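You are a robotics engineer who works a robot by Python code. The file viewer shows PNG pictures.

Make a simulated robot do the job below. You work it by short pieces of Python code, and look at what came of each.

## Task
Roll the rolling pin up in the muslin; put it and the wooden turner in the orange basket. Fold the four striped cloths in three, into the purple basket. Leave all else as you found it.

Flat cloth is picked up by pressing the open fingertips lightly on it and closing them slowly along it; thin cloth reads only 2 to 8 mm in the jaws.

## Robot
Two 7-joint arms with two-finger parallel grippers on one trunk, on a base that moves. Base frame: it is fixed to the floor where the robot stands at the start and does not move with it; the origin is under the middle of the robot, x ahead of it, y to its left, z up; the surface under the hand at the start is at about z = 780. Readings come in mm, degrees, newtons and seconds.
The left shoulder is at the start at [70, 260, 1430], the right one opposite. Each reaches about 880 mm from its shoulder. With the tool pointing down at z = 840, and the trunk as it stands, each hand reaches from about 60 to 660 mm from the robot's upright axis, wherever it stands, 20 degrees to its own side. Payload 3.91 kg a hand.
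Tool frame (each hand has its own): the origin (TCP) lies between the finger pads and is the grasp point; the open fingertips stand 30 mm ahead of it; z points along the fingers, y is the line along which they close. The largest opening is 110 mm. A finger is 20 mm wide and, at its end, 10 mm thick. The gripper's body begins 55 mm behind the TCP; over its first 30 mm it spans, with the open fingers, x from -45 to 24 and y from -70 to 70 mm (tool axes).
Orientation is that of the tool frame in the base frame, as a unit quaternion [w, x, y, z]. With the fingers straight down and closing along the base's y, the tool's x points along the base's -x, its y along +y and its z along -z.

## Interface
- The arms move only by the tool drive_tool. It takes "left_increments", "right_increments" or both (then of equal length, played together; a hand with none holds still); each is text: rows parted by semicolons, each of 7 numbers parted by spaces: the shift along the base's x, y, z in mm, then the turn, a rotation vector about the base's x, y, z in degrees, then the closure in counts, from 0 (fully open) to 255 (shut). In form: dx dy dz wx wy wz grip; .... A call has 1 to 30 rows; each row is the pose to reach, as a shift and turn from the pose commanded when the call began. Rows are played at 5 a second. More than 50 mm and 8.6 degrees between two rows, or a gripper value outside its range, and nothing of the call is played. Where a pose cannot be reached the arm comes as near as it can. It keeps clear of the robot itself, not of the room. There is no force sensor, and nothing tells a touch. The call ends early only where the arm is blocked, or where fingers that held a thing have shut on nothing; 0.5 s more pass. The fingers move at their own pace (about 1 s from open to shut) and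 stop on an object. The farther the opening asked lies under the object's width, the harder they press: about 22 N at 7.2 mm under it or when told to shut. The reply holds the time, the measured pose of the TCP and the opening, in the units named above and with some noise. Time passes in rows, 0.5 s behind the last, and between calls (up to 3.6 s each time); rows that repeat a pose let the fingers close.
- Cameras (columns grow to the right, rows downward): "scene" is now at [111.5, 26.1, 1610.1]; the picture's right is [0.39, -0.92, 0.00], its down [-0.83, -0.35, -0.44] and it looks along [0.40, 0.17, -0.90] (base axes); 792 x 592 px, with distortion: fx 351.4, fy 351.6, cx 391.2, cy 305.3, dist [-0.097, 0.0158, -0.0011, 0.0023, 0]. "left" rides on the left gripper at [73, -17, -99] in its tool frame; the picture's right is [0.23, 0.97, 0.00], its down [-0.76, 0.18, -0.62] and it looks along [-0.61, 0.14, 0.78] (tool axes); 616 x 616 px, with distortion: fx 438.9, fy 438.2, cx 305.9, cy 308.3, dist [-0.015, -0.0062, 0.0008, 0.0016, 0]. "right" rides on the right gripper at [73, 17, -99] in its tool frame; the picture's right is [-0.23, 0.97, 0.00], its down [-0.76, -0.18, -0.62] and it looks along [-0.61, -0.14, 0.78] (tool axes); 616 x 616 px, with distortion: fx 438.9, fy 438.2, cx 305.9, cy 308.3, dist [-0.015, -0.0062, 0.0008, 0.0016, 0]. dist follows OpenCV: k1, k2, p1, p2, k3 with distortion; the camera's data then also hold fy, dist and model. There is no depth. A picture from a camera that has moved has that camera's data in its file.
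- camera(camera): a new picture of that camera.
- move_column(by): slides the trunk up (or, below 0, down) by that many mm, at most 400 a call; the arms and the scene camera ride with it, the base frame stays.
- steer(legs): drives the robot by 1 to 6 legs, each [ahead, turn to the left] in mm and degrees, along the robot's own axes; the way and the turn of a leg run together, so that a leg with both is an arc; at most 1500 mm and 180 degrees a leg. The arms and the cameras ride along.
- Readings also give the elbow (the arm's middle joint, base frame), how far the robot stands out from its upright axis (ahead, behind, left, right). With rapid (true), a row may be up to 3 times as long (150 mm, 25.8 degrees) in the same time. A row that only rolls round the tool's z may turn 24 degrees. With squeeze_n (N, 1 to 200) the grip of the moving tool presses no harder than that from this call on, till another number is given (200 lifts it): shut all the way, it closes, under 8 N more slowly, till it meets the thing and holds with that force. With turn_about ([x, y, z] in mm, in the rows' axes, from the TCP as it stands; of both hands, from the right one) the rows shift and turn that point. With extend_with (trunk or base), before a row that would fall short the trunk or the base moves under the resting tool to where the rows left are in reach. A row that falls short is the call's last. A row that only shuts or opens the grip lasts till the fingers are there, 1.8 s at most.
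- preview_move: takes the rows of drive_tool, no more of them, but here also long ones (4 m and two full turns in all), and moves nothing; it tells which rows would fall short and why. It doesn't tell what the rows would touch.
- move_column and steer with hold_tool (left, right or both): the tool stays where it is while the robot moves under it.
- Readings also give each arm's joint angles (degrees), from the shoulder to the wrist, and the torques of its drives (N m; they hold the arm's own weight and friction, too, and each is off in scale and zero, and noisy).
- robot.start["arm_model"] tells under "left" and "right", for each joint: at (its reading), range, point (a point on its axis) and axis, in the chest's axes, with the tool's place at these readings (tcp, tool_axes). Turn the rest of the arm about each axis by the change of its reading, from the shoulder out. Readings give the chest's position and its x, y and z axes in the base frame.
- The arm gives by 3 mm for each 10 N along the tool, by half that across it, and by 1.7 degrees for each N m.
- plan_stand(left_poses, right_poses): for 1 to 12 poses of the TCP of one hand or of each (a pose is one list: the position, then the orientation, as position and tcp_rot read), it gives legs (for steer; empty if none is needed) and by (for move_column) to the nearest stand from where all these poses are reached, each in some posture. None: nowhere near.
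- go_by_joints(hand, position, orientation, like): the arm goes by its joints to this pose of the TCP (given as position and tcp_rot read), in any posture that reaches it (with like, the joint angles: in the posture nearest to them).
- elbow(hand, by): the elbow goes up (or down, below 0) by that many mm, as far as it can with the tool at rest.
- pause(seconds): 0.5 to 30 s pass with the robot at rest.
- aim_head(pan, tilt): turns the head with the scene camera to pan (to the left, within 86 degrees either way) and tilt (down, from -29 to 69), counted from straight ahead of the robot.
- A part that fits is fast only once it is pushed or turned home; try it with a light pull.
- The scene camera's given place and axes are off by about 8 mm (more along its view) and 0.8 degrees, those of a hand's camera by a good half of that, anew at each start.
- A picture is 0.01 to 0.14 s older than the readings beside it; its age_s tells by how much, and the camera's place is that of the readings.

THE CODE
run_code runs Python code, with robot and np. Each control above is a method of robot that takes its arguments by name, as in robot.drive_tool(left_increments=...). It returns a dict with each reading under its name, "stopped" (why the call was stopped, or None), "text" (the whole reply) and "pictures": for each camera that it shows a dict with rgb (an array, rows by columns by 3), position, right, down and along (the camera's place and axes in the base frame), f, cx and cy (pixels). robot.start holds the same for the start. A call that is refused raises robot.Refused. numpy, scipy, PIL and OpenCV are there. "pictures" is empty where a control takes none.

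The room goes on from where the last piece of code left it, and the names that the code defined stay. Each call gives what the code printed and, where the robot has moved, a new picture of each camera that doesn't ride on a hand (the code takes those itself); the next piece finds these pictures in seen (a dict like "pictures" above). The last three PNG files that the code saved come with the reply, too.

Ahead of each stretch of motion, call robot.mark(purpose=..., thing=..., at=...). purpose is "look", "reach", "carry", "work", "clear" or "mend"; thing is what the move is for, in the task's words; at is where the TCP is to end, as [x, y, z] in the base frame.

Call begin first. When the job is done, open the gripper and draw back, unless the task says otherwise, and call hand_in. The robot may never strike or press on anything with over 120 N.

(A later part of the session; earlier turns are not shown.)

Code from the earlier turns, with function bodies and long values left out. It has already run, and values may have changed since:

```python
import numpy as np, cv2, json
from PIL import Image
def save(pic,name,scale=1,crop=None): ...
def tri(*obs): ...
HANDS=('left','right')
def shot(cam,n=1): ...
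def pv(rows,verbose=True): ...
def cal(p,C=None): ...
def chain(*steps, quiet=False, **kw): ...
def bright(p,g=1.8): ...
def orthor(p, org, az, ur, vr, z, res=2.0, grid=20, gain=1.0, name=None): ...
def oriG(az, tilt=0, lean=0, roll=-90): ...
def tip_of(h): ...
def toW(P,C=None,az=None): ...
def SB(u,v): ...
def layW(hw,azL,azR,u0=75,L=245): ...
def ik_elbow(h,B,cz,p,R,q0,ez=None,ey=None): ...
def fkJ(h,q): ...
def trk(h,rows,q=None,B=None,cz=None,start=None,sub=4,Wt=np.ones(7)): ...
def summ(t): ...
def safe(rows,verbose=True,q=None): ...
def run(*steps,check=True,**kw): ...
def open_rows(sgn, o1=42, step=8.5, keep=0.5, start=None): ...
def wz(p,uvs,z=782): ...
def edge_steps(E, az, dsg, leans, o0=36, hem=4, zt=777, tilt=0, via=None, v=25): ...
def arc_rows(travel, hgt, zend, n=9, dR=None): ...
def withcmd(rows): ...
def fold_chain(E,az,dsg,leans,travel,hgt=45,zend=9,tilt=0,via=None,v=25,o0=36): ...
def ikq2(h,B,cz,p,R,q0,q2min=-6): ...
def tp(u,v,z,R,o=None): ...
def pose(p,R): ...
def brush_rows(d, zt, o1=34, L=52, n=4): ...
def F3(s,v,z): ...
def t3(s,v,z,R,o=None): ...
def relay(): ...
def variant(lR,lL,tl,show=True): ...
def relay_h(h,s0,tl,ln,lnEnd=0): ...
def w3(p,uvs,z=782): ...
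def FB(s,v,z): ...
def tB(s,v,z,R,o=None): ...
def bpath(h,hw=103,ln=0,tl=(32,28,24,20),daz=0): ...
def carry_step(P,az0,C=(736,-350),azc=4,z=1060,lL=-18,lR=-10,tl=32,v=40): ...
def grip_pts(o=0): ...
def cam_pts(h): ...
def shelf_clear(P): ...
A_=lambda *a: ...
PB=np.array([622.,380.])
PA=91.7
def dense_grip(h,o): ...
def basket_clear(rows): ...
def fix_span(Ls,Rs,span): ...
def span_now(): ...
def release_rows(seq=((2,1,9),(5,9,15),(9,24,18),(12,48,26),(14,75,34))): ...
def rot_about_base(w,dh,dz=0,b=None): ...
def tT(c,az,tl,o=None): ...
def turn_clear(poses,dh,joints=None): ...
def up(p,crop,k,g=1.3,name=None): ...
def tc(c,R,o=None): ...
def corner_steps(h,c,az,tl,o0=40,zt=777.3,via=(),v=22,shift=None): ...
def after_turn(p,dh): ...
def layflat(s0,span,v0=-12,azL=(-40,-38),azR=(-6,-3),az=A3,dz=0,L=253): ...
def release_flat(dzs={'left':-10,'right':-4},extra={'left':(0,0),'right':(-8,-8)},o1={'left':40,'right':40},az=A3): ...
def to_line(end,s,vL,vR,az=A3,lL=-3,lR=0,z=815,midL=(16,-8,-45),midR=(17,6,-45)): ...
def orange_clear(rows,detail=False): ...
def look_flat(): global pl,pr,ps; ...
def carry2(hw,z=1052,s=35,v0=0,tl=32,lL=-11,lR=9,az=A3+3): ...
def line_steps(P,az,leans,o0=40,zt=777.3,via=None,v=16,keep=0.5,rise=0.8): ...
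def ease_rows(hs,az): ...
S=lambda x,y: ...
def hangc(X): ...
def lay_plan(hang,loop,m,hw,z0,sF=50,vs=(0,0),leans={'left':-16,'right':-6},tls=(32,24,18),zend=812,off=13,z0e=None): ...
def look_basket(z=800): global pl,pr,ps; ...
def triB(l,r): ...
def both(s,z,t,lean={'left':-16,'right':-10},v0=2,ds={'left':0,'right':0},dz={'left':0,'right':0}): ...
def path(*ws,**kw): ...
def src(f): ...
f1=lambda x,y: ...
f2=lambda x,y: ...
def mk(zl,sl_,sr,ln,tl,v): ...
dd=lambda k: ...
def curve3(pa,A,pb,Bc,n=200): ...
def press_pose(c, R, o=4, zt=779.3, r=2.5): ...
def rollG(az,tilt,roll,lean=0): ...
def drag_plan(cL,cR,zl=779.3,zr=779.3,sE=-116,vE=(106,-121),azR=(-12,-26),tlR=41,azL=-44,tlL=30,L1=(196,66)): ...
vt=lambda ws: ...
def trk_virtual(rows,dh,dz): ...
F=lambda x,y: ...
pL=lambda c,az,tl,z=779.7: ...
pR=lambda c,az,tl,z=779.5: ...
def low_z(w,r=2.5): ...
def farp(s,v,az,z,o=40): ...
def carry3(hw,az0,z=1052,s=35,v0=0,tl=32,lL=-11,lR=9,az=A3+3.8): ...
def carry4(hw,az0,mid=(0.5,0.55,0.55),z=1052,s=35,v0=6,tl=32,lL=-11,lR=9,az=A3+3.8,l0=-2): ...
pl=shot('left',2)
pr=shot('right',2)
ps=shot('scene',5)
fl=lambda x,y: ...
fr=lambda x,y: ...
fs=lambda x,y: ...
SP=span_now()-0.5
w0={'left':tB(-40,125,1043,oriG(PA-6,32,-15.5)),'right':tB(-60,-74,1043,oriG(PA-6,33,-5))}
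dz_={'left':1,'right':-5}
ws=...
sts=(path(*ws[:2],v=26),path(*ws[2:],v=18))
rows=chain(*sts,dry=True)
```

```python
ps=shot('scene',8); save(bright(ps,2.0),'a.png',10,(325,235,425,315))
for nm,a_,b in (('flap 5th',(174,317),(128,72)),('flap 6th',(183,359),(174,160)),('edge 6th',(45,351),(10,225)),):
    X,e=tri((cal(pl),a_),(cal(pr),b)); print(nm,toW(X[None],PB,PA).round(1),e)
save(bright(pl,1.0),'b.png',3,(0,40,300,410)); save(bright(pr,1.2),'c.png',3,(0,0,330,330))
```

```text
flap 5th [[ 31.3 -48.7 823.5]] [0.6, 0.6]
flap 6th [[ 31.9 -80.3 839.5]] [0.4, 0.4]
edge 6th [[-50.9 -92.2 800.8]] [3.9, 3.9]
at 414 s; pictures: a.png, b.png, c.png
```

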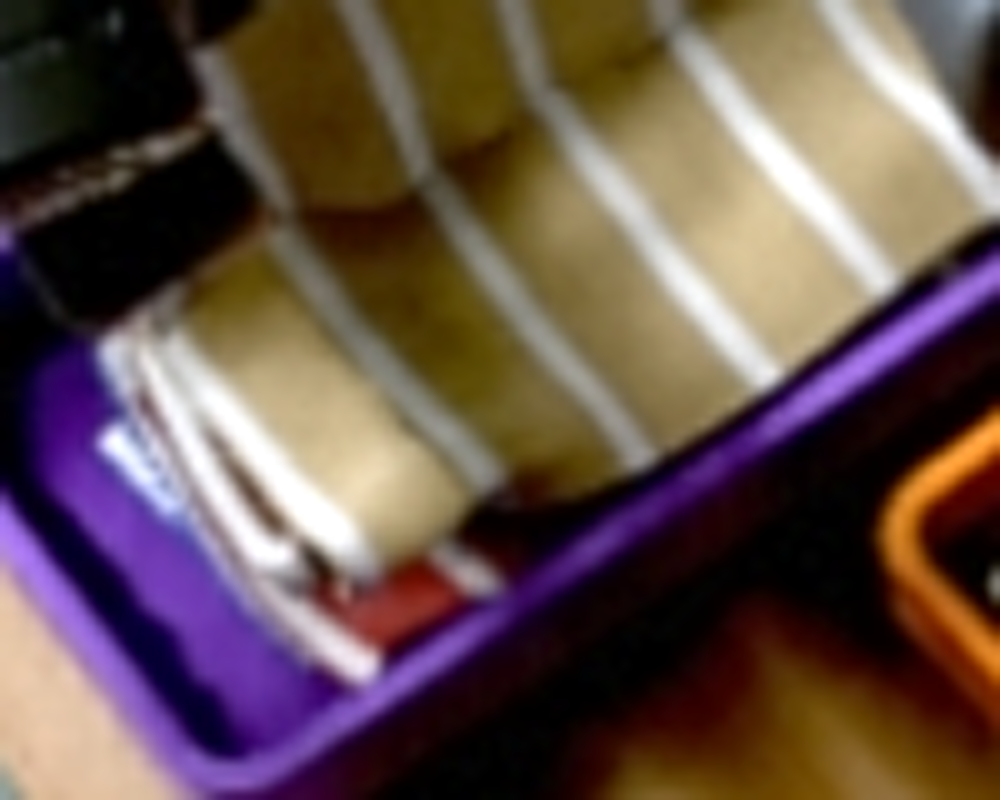

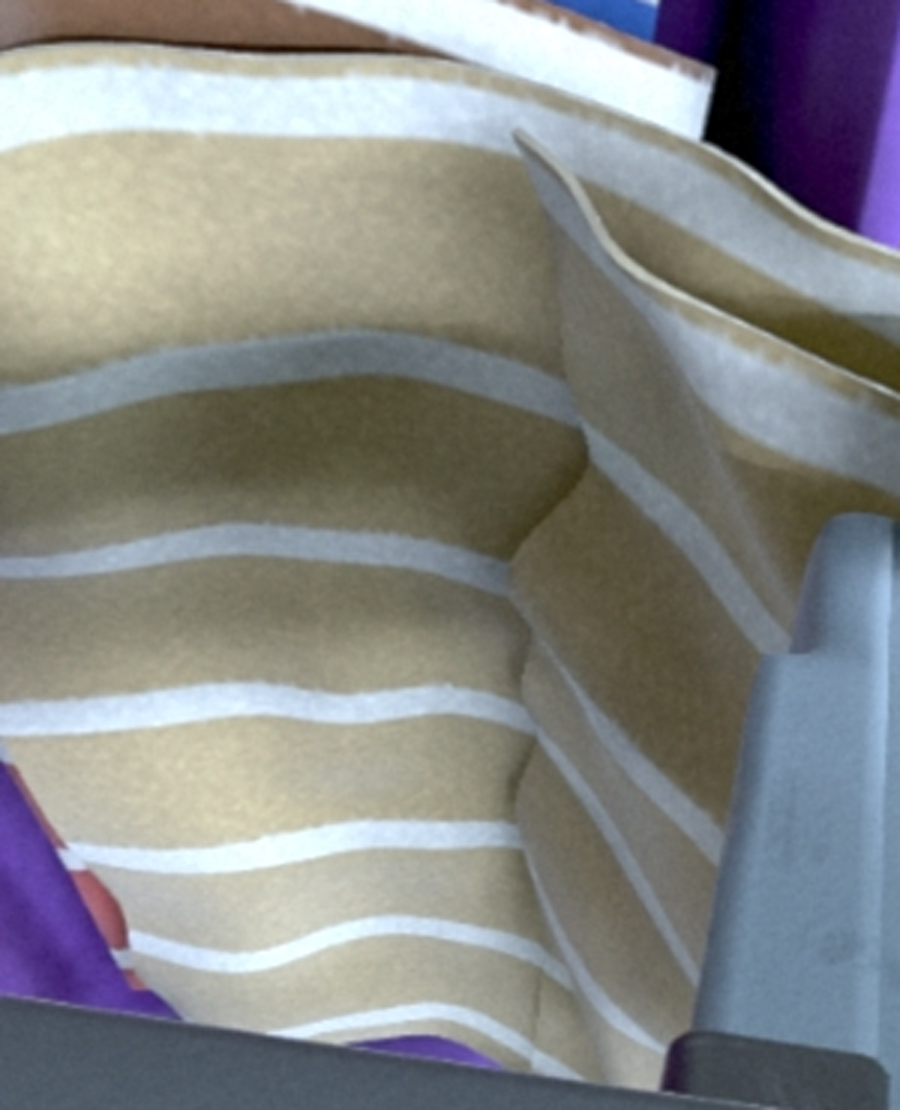

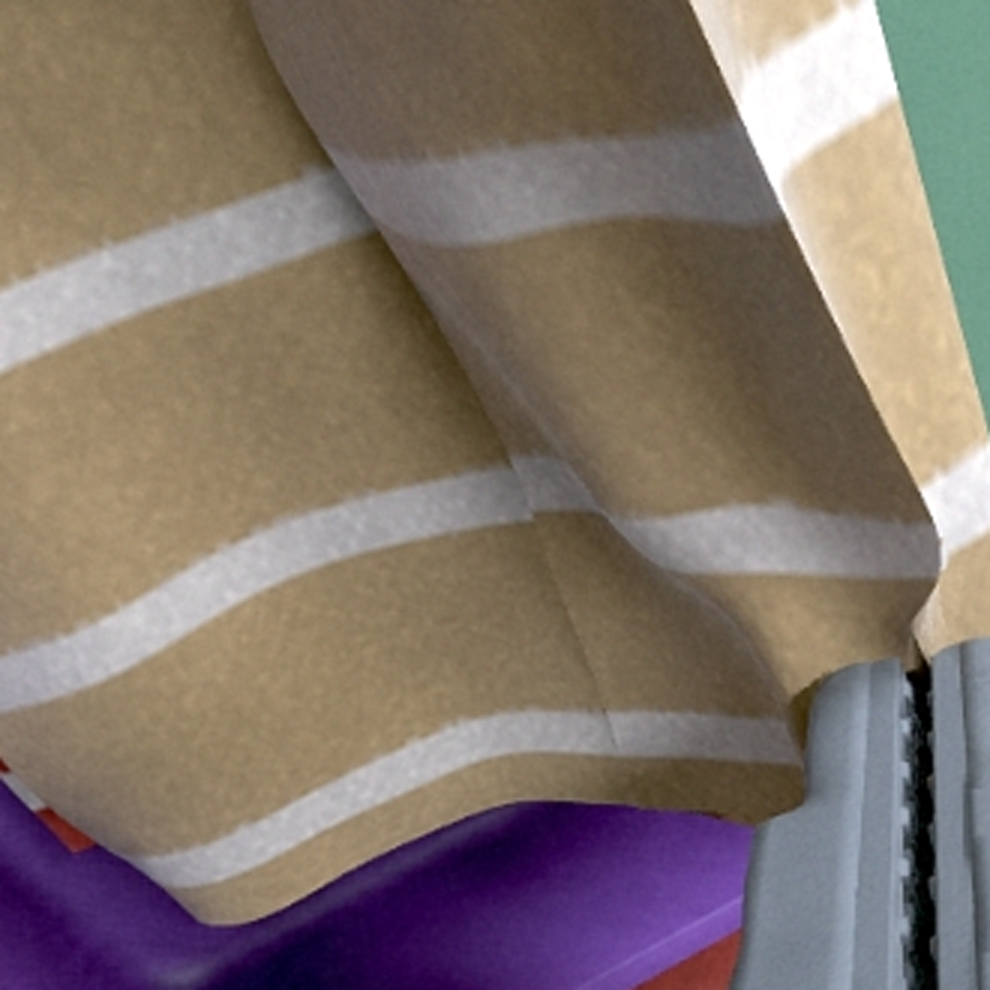

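```python
w=both(83,908,27,v0=5,dz={'left':0,'right':2}); fix_span([w['left']],[w['right']],SP)
robot.mark(purpose='work',thing='beige striped cloth (draw the bottom third flat)',at=w['left']['p'].round().tolist())
run(path(w,v=14))
look_basket(812); ps=shot('scene',8); save(bright(ps,2.0),'d.png',9,(325,225,435,315))
```

```text
3 rows: every row is in reach
left err 0 elbow ymin 266 xmax 164 z 1124..1131 j6min -68 qend [36, 8, -52, 73, -25, -66, 10] elend [164, 274, 1131] wall 873 shelf 424
right err 0 elbow ymin 61 xmax 581 z 1129..1143 j6min -62 qend [35, -13, -3, 53, 18, -59, 55] elend [581, 78, 1143] wall 656 shelf 210
left t 414.6 [504.5 446.4 933.9] err [ 0.1 -0.   0.2] [-0.1  0.  -0.1] open 2.3 elbow [164.0, 274.0, 1131.0] q [35.4, 7.5, -51.9, 73.6, -25.3, -66.2, 9.5]
right t 414.6 [711.4 452.1 936.6] err [-0.6 -0.2  0.3] [-0.2 -0.  -0.1] open 2.1 elbow [581.0, 78.0, 1143.0] q [34.9, -12.7, -3.3, 53.0, 18.8, -58.9, 54.5]
at 415 s; pictures: scene, c.png, a.png, d.png
```

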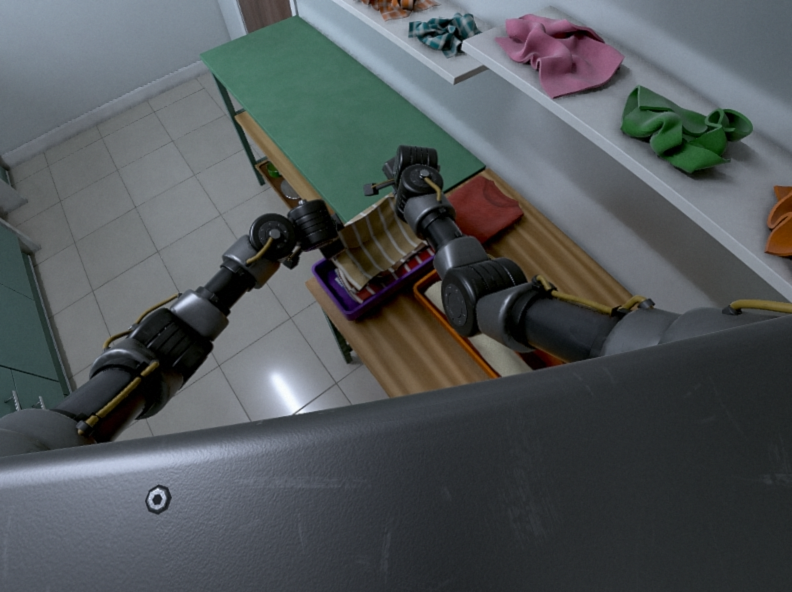

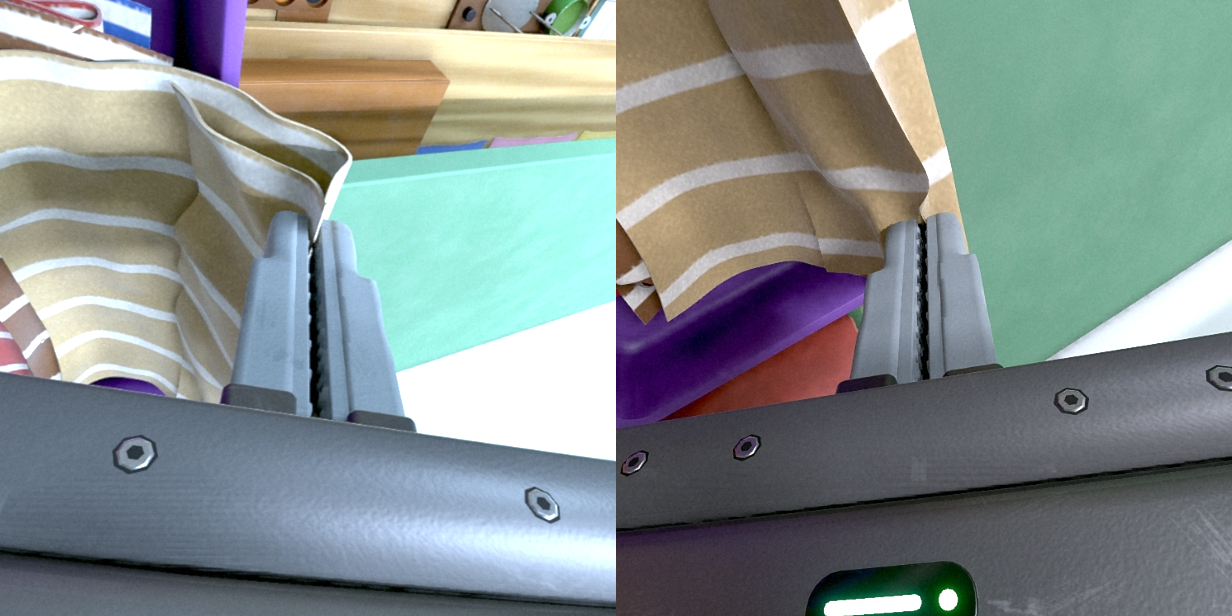

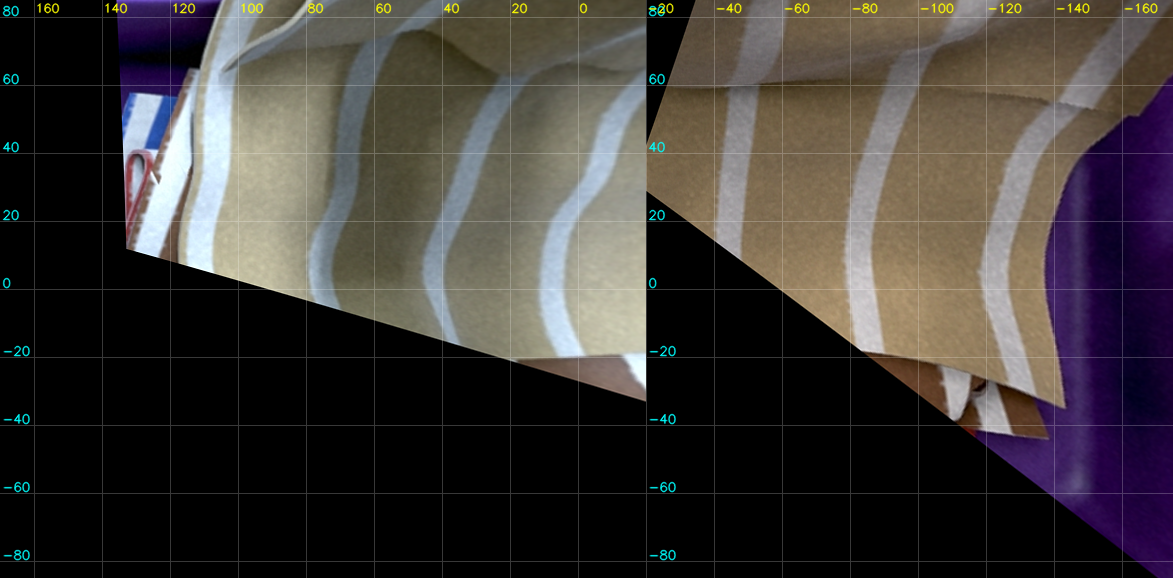

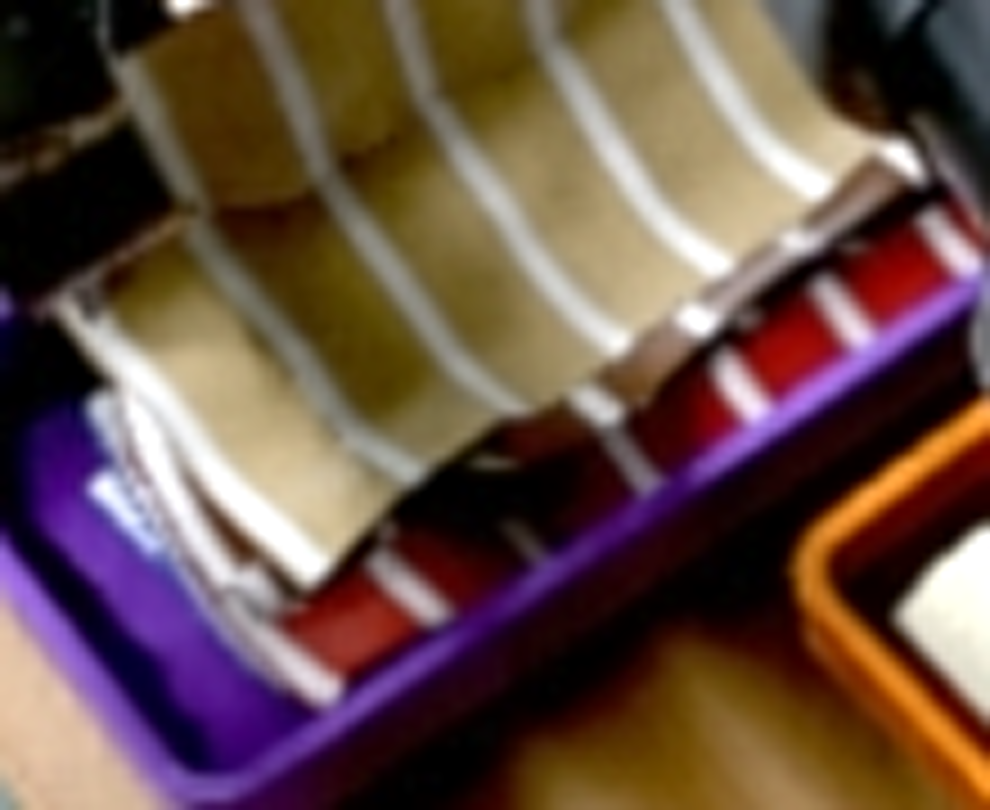

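```python
dd=lambda k:{'left':0,'right':-2*k}
ws2=[both(66,910,26,v0=5),both(51,902,24,v0=5,ds=dd(.3)),both(35,888,22,v0=5,ds=dd(.6)),both(7,862,19,v0=5,ds=dd(1)),both(-21,830,16,v0=5,ds=dd(1))]
fix_span([w['left'] for w in ws2],[w['right'] for w in ws2],SP)
rows=chain(path(*ws2,v=18),dry=True); print(basket_clear(rows),orange_clear(rows))
robot.mark(purpose='work',thing='beige striped cloth (fold the other two thirds over)',at=ws2[-1]['left']['p'].round().tolist())
run(path(*ws2,v=18))
look_basket(820)
```

```text
9 rows: every row is in reach
{'left': np.float64(38.2), 'right': np.float64(36.7)} {'left': 98.8, 'right': 39.7}
9 rows: every row is in reach
left err 0 elbow ymin 221 xmax 167 z 1098..1128 j6min -69 qend [27, 4, -52, 71, -25, -63, 12] elend [167, 221, 1098] wall 828 shelf 423
right err 0 elbow ymin 17 xmax 580 z 1100..1138 j6min -66 qend [24, -8, -7, 60, 22, -65, 52] elend [580, 17, 1100] wall 611 shelf 209
left t 417.2 [506.8 347.5 857.4] err [-0.5 -0.1 -0.3] [ 0.  -0.  -0.1] open 2.3 elbow [166.0, 220.0, 1098.0] q [26.6, 3.7, -52.4, 70.8, -24.5, -63.1, 11.3]
right t 417.2 [714.2 351.7 858. ] err [-0.8  0.1 -0.4] [ 0.1 -0.1  0.1] open 2.1 elbow [578.0, 17.0, 1099.0] q [24.1, -8.7, -7.0, 59.6, 23.2, -64.4, 50.7]
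at 418 s; pictures: scene, b.png, c.png, a.png
```

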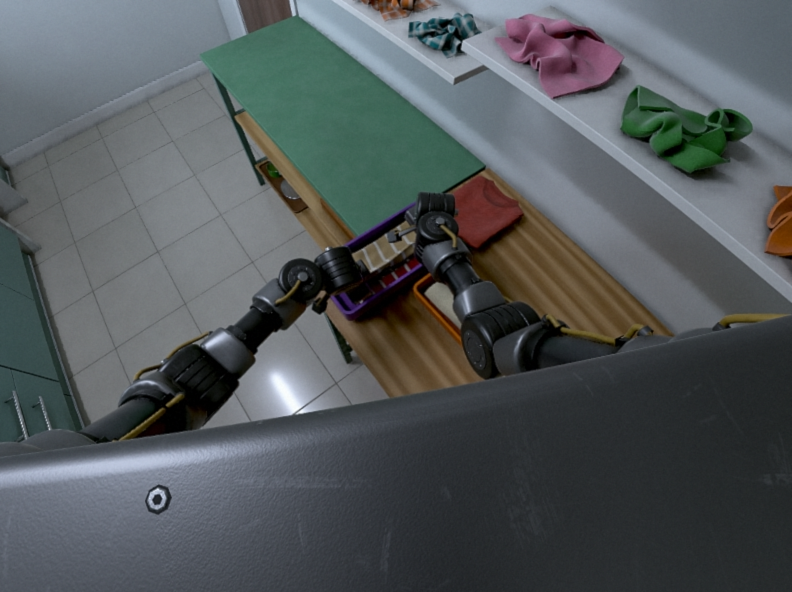

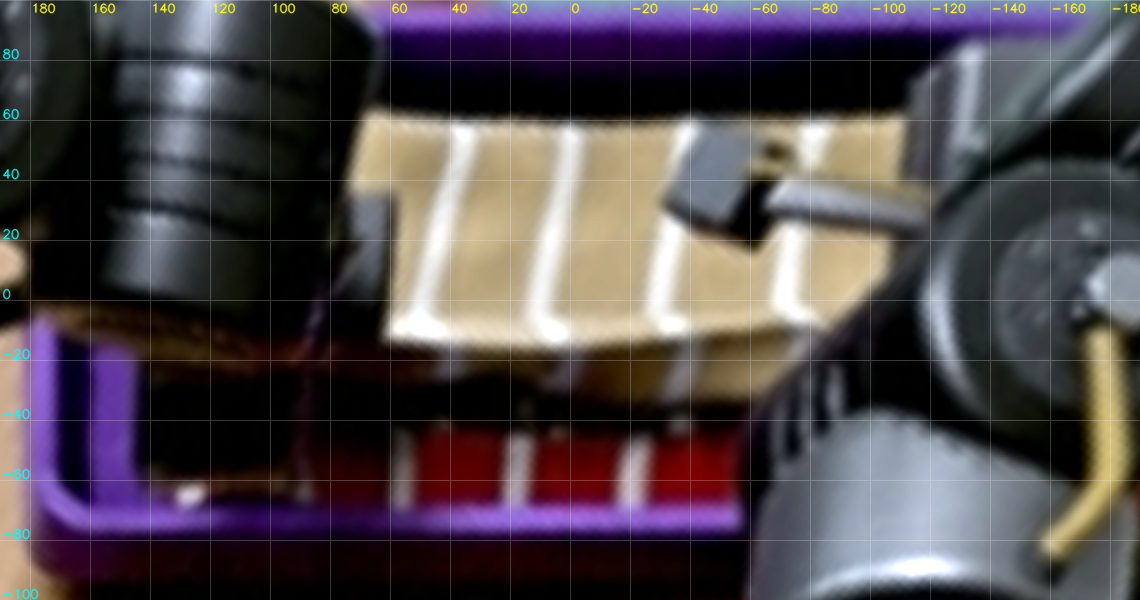

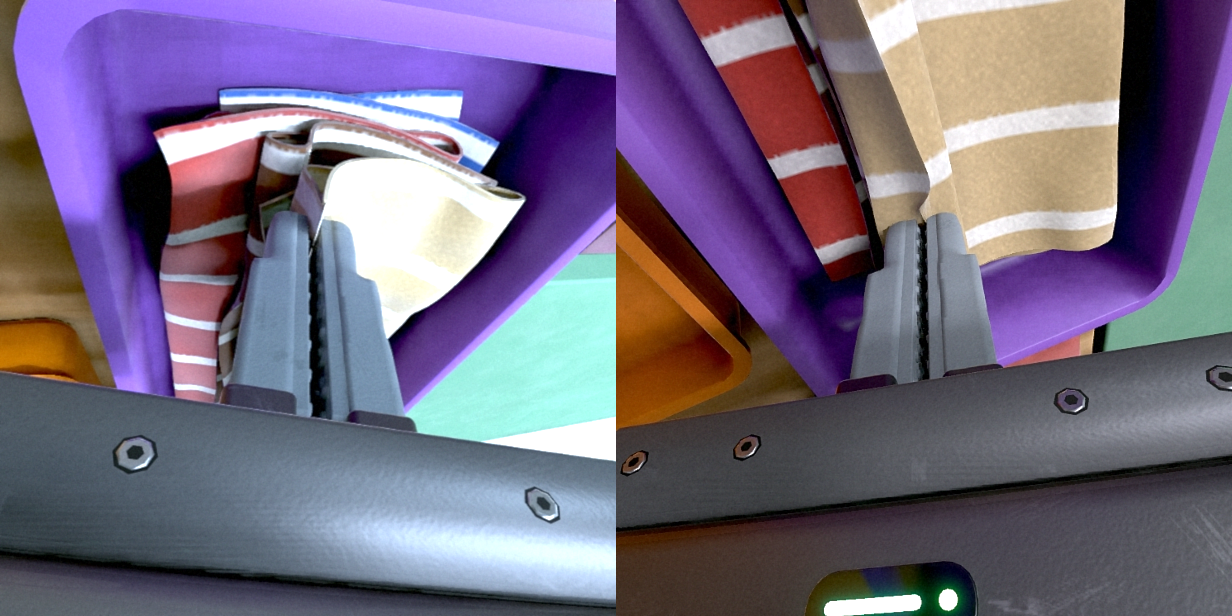

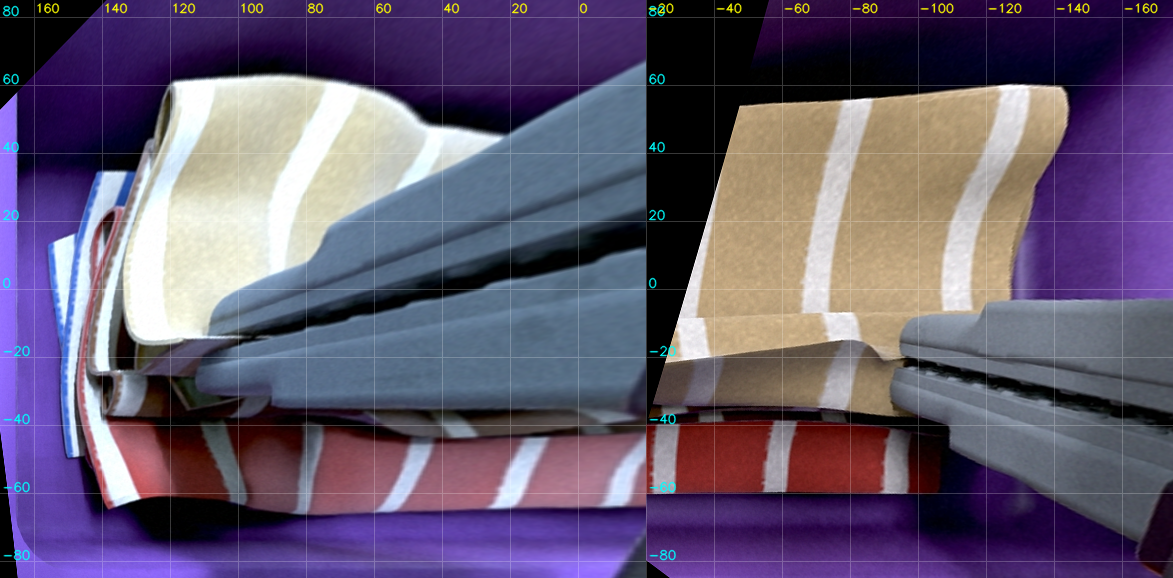

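```python
w=both(-35,825,17,v0=5,ds={'left':1,'right':-3}); fix_span([w['left']],[w['right']],SP)
rows=chain(path(w,v=10),dry=True); print(basket_clear(rows),orange_clear(rows))
robot.mark(purpose='work',thing='beige striped cloth (draw the top third flat)',at=w['left']['p'].round().tolist())
run(path(w,v=10))
look_basket(820)
Image.fromarray(np.hstack([cv2.resize(bright(pl,0.8)[60:420,130:560],None,fx=1.8,fy=1.8,interpolation=cv2.INTER_CUBIC),cv2.resize(bright(pr,1.0)[0:360,130:560],None,fx=1.8,fy=1.8,interpolation=cv2.INTER_CUBIC)])).save('c.png')
```

```text
3 rows: every row is in reach
{'left': np.float64(23.8), 'right': np.float64(20.6)} {'left': 95.4, 'right': 32.6}
3 rows: every row is in reach
left err 0 elbow ymin 217 xmax 166 z 1095..1097 j6min -63 qend [26, 4, -56, 72, -21, -63, 12] elend [164, 217, 1095] wall 824 shelf 444
right err 0 elbow ymin 0 xmax 578 z 1090..1097 j6min -64 qend [21, -8, -6, 64, 22, -64, 50] elend [574, 0, 1090] wall 595 shelf 247
left t 419.1 [507.8 334.1 852.6] err [ 0.1 -0.1  0. ] [-0.3 -0.  -0.2] open 2.3 elbow [164.0, 217.0, 1095.0] q [26.1, 4.0, -55.6, 71.8, -21.6, -63.4, 11.6]
right t 419.1 [715.1 336.1 853.5] err [-0.3 -0.   0.2] [-0.2  0.1  0.1] open 2.1 elbow [574.0, 1.0, 1090.1] q [21.1, -8.3, -5.9, 63.5, 22.5, -64.6, 49.8]
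at 419 s; pictures: scene, b.png, a.png, c.png
```

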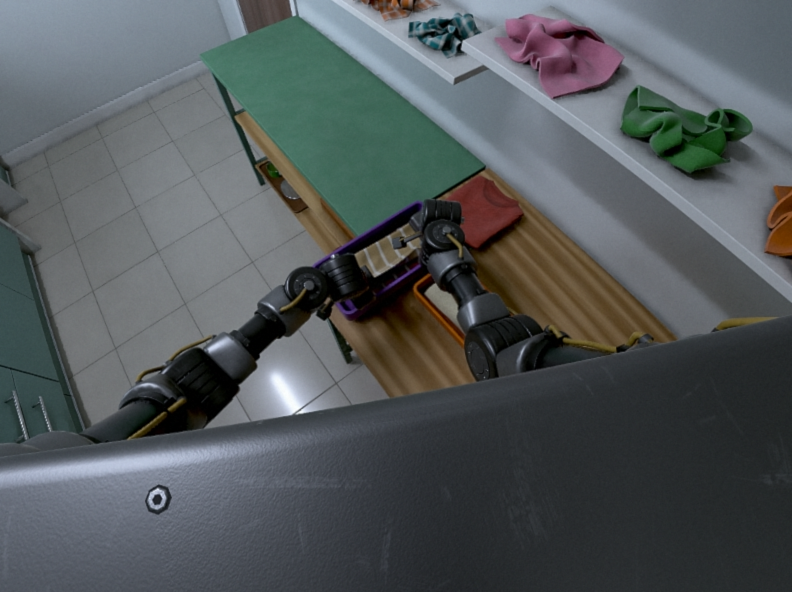

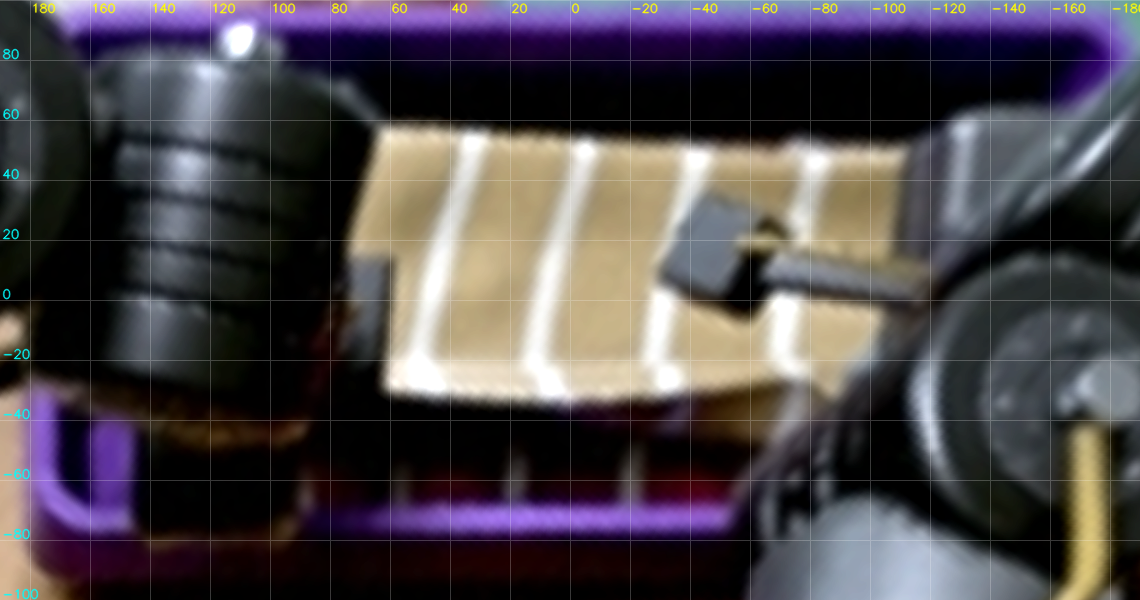

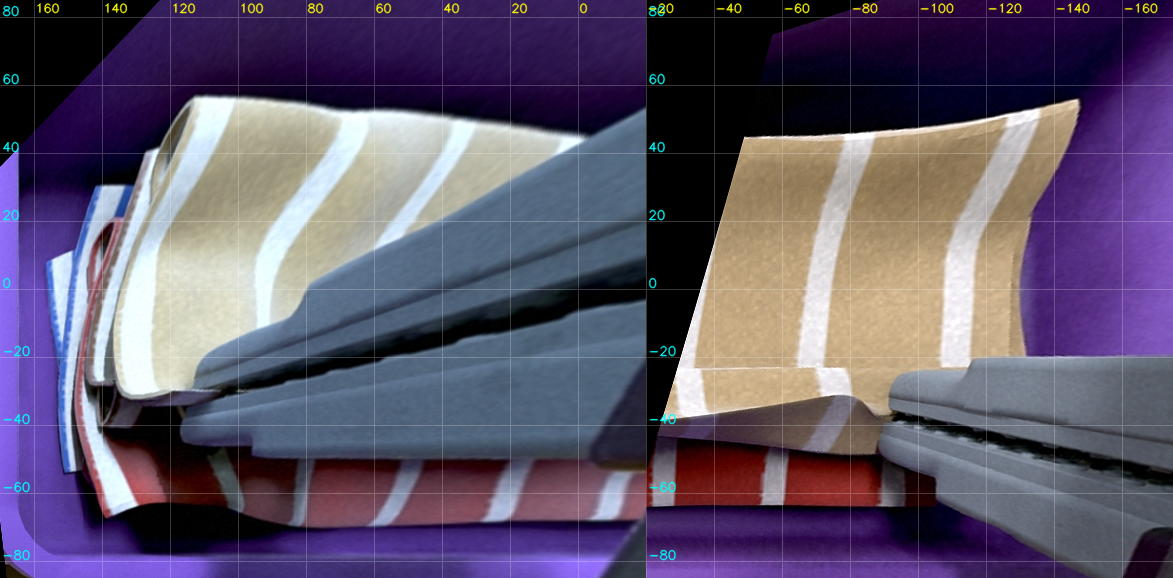

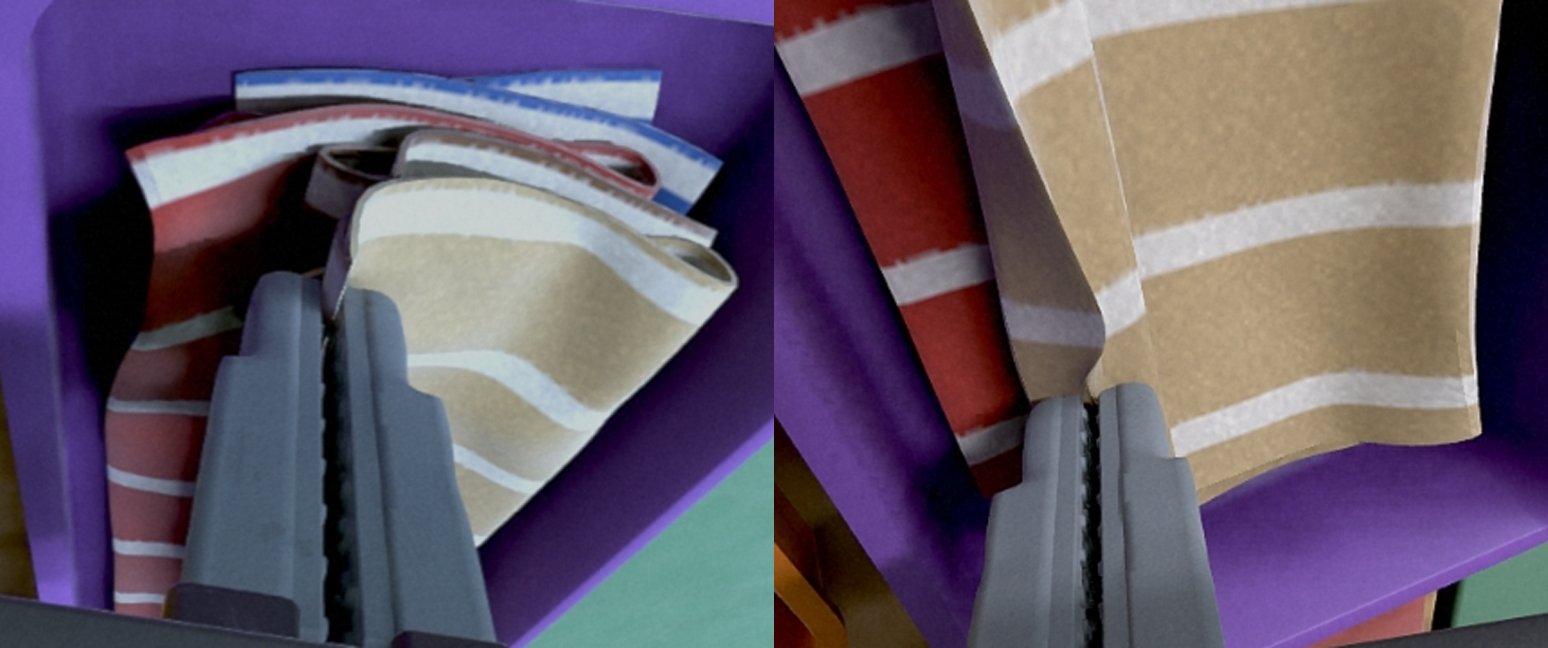

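```python
rr=release_rows(((2,0,8),(3,0,9),(9,1,11),(14,4,12),(16,18,14),(16,44,26),(16,74,36)))
bc=basket_clear(rr); oc=orange_clear(rr); print(bc,oc)
for i in range(len(rr['left'])): print(i,basket_clear({h:[rr[h][i]] for h in HANDS}))
```

```text
{'left': np.float64(7.0), 'right': np.float64(3.8)} {'left': 92.7, 'right': 24.2}
0 {'left': np.float64(18.1), 'right': np.float64(14.7)}
1 {'left': np.float64(16.7), 'right': np.float64(13.3)}
2 {'left': np.float64(10.7), 'right': np.float64(7.6)}
3 {'left': np.float64(7.0), 'right': np.float64(3.8)}
4 {'left': np.float64(10.8), 'right': np.float64(7.5)}
5 {'left': np.float64(24.4), 'right': np.float64(24.6)}
6 {'left': np.float64(52.0), 'right': np.float64(53.0)}
at 419 s; pictures: none, as the robot has not moved
```

```python
rr=release_rows(((2,0,8),(3,0,9),(7,2,10),(10,6,11),(12,20,14),(14,46,26),(14,74,36)))
bc=basket_clear(rr); oc=orange_clear(rr); print(bc,oc); assert min(bc.values())>7
robot.mark(purpose='clear',thing='beige striped cloth',at=rr['left'][-1]['p'].round().tolist())
run(('rows',rr))
look_basket(820)
Image.fromarray(np.hstack([cv2.resize(bright(pl,0.85)[0:420,130:530],None,fx=2,fy=2,interpolation=cv2.INTER_CUBIC),cv2.resize(bright(pr,1.0)[0:420,130:530],None,fx=2,fy=2,interpolation=cv2.INTER_CUBIC)])).save('c.png')
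```

```text
{'left': np.float64(11.9), 'right': np.float64(8.8)} {'left': 94.5, 'right': 29.1}
7 rows: every row is in reach
left err 0 elbow ymin 193 xmax 164 z 1085..1095 j6min -79 qend [22, 2, -44, 87, -32, -79, 12] elend [164, 193, 1085] wall 800 shelf 421
right err 0 elbow ymin -21 xmax 593 z 1081..1089 j6min -81 qend [19, -4, -15, 81, 31, -81, 49] elend [593, -21, 1082] wall 573 shelf 206
left t 421.4 [508.3 319.9 926.7] err [ 0.1 -0.3  0.1] [-0.2 -0.  -0.3] open 35.6 elbow [165.0, 192.0, 1084.0] q [21.7, 1.6, -43.6, 86.7, -32.3, -78.8, 11.6]
right t 421.4 [715.5 321.9 927.6] err [-0.3 -0.2  0.3] [-0.3  0.1  0. ] open 35.8 elbow [593.0, -20.0, 1082.0] q [19.3, -3.6, -15.2, 81.0, 31.8, -80.8, 47.9]
at 421 s; pictures: scene, b.png, a.png, c.png
```

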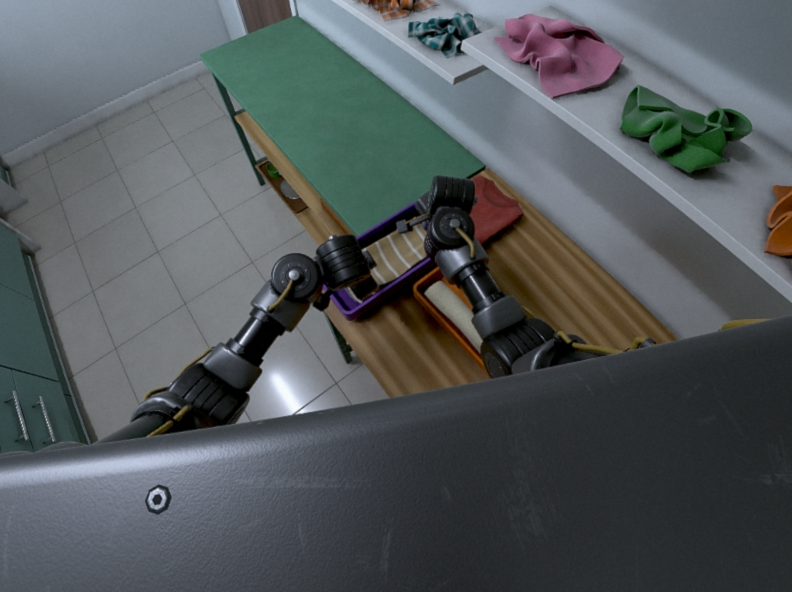

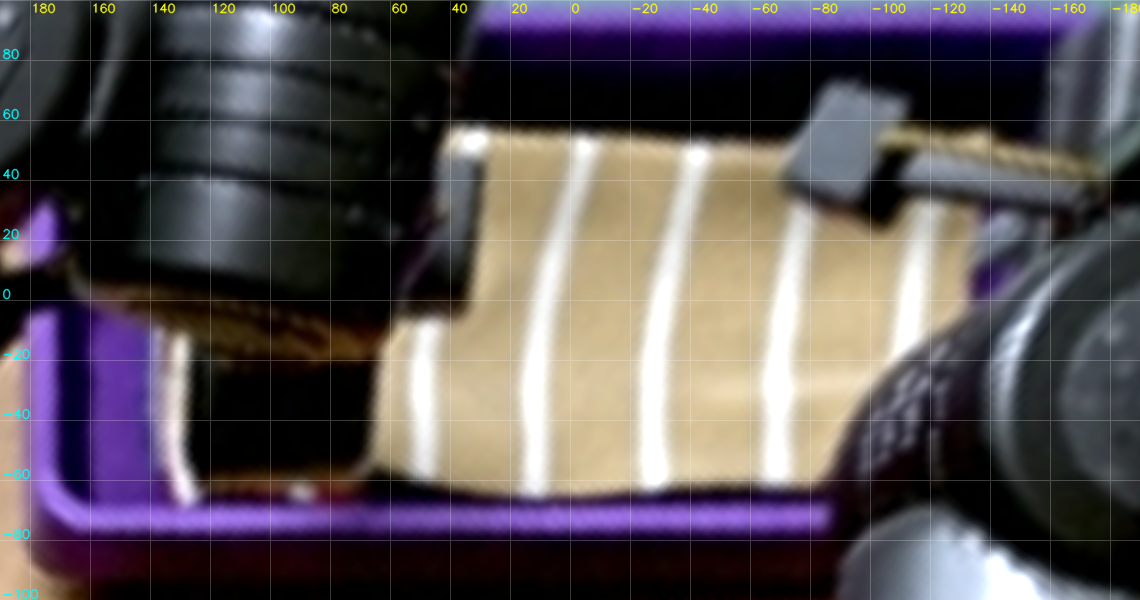

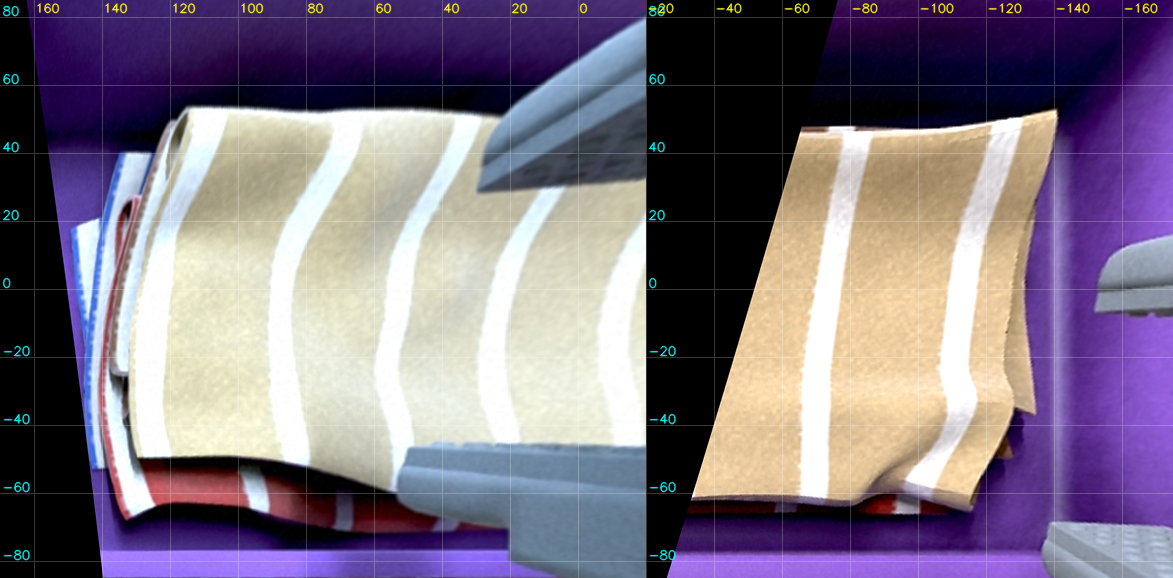

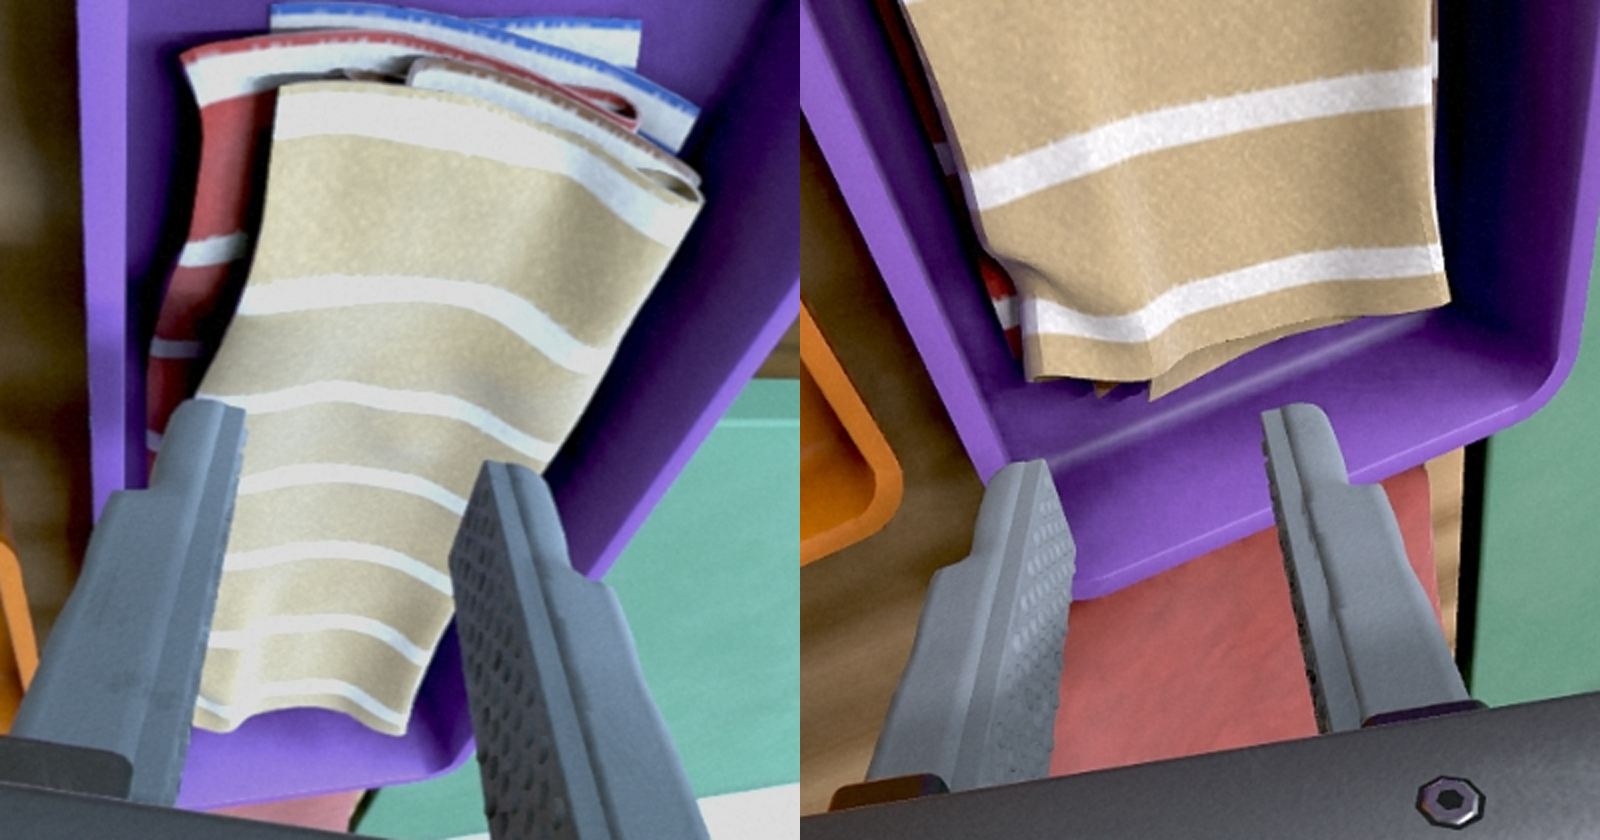

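```python
cands=[({'left':tB(-85,200,1000,oriG(PA-14,26,-12),90),'right':tB(-135,-85,1000,oriG(PA-14,24,0),90)}),
       ({'left':tB(-70,190,985,oriG(PA-12,26,-13),90),'right':tB(-120,-90,985,oriG(PA-12,24,-2),90)})]
for c_ in cands:
    st=dict(left=[c_['left']],right=[c_['right']],v=32); rows=chain(st,dry=True)
    if pv(rows,False) and safe(rows) and min(x['q'][1] for x in trk('left',rows['left']))>-8: break
else: raise RuntimeError('none')
print(basket_clear(rows),orange_clear(rows))
robot.mark(purpose='clear',thing='hands away from the baskets',at=c_['left']['p'].round().tolist())
run(st)
ps=shot('scene',8); pl=shot('left',3); pr=shot('right',3)
orthor(ps,PB,PA,(-110,110),(-200,200),820,2.8,20,1.7,'a.png'); save(bright(ps,1.6),'b.png',3.6,(290,150,590,400))
Image.fromarray(np.hstack([bright(pl,1.0),bright(pr,1.1)])).save('c.png')
```

```text
6 rows: every row is in reach
left err 0 elbow ymin 79 xmax 158 z 1053..1081 j6min -100 qend [3, -3, -24, 121, -44, -100, -14] elend [136, 79, 1053] wall 687 shelf 427
right err 0 elbow ymin -96 xmax 632 z 1064..1079 j6min -101 qend [11, 7, -20, 114, 41, -101, 58] elend [632, -96, 1064] wall 497 shelf 173
{'left': np.float64(59.6), 'right': np.float64(60.9)} {'left': 120.8, 'right': 63.3}
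6 rows: every row is in reach
left err 0 elbow ymin 79 xmax 158 z 1053..1081 j6min -100 qend [3, -3, -24, 121, -44, -100, -14] elend [136, 79, 1053] wall 687 shelf 427
right err 0 elbow ymin -96 xmax 632 z 1064..1079 j6min -101 qend [11, 7, -20, 114, 41, -101, 58] elend [632, -96, 1064] wall 497 shelf 173
left t 423.2 [ 415.6  278.5 1026.4] err [-0.2  0.6  0. ] [-0.2  0.   0.1] open 89.7 elbow [141.0, 73.0, 1053.0] q [2.2, -4.4, -21.9, 121.3, -46.8, -99.9, -13.7]
right t 423.2 [ 707.8  235.5 1027.6] err [-0.6 -0.2  0.2] [ 0.1  0.1 -0.1] open 89.8 elbow [628.0, -97.0, 1063.0] q [10.7, 6.5, -18.6, 114.7, 38.5, -101.2, 59.8]
at 423 s; pictures: scene, a.png, b.png, c.png
```

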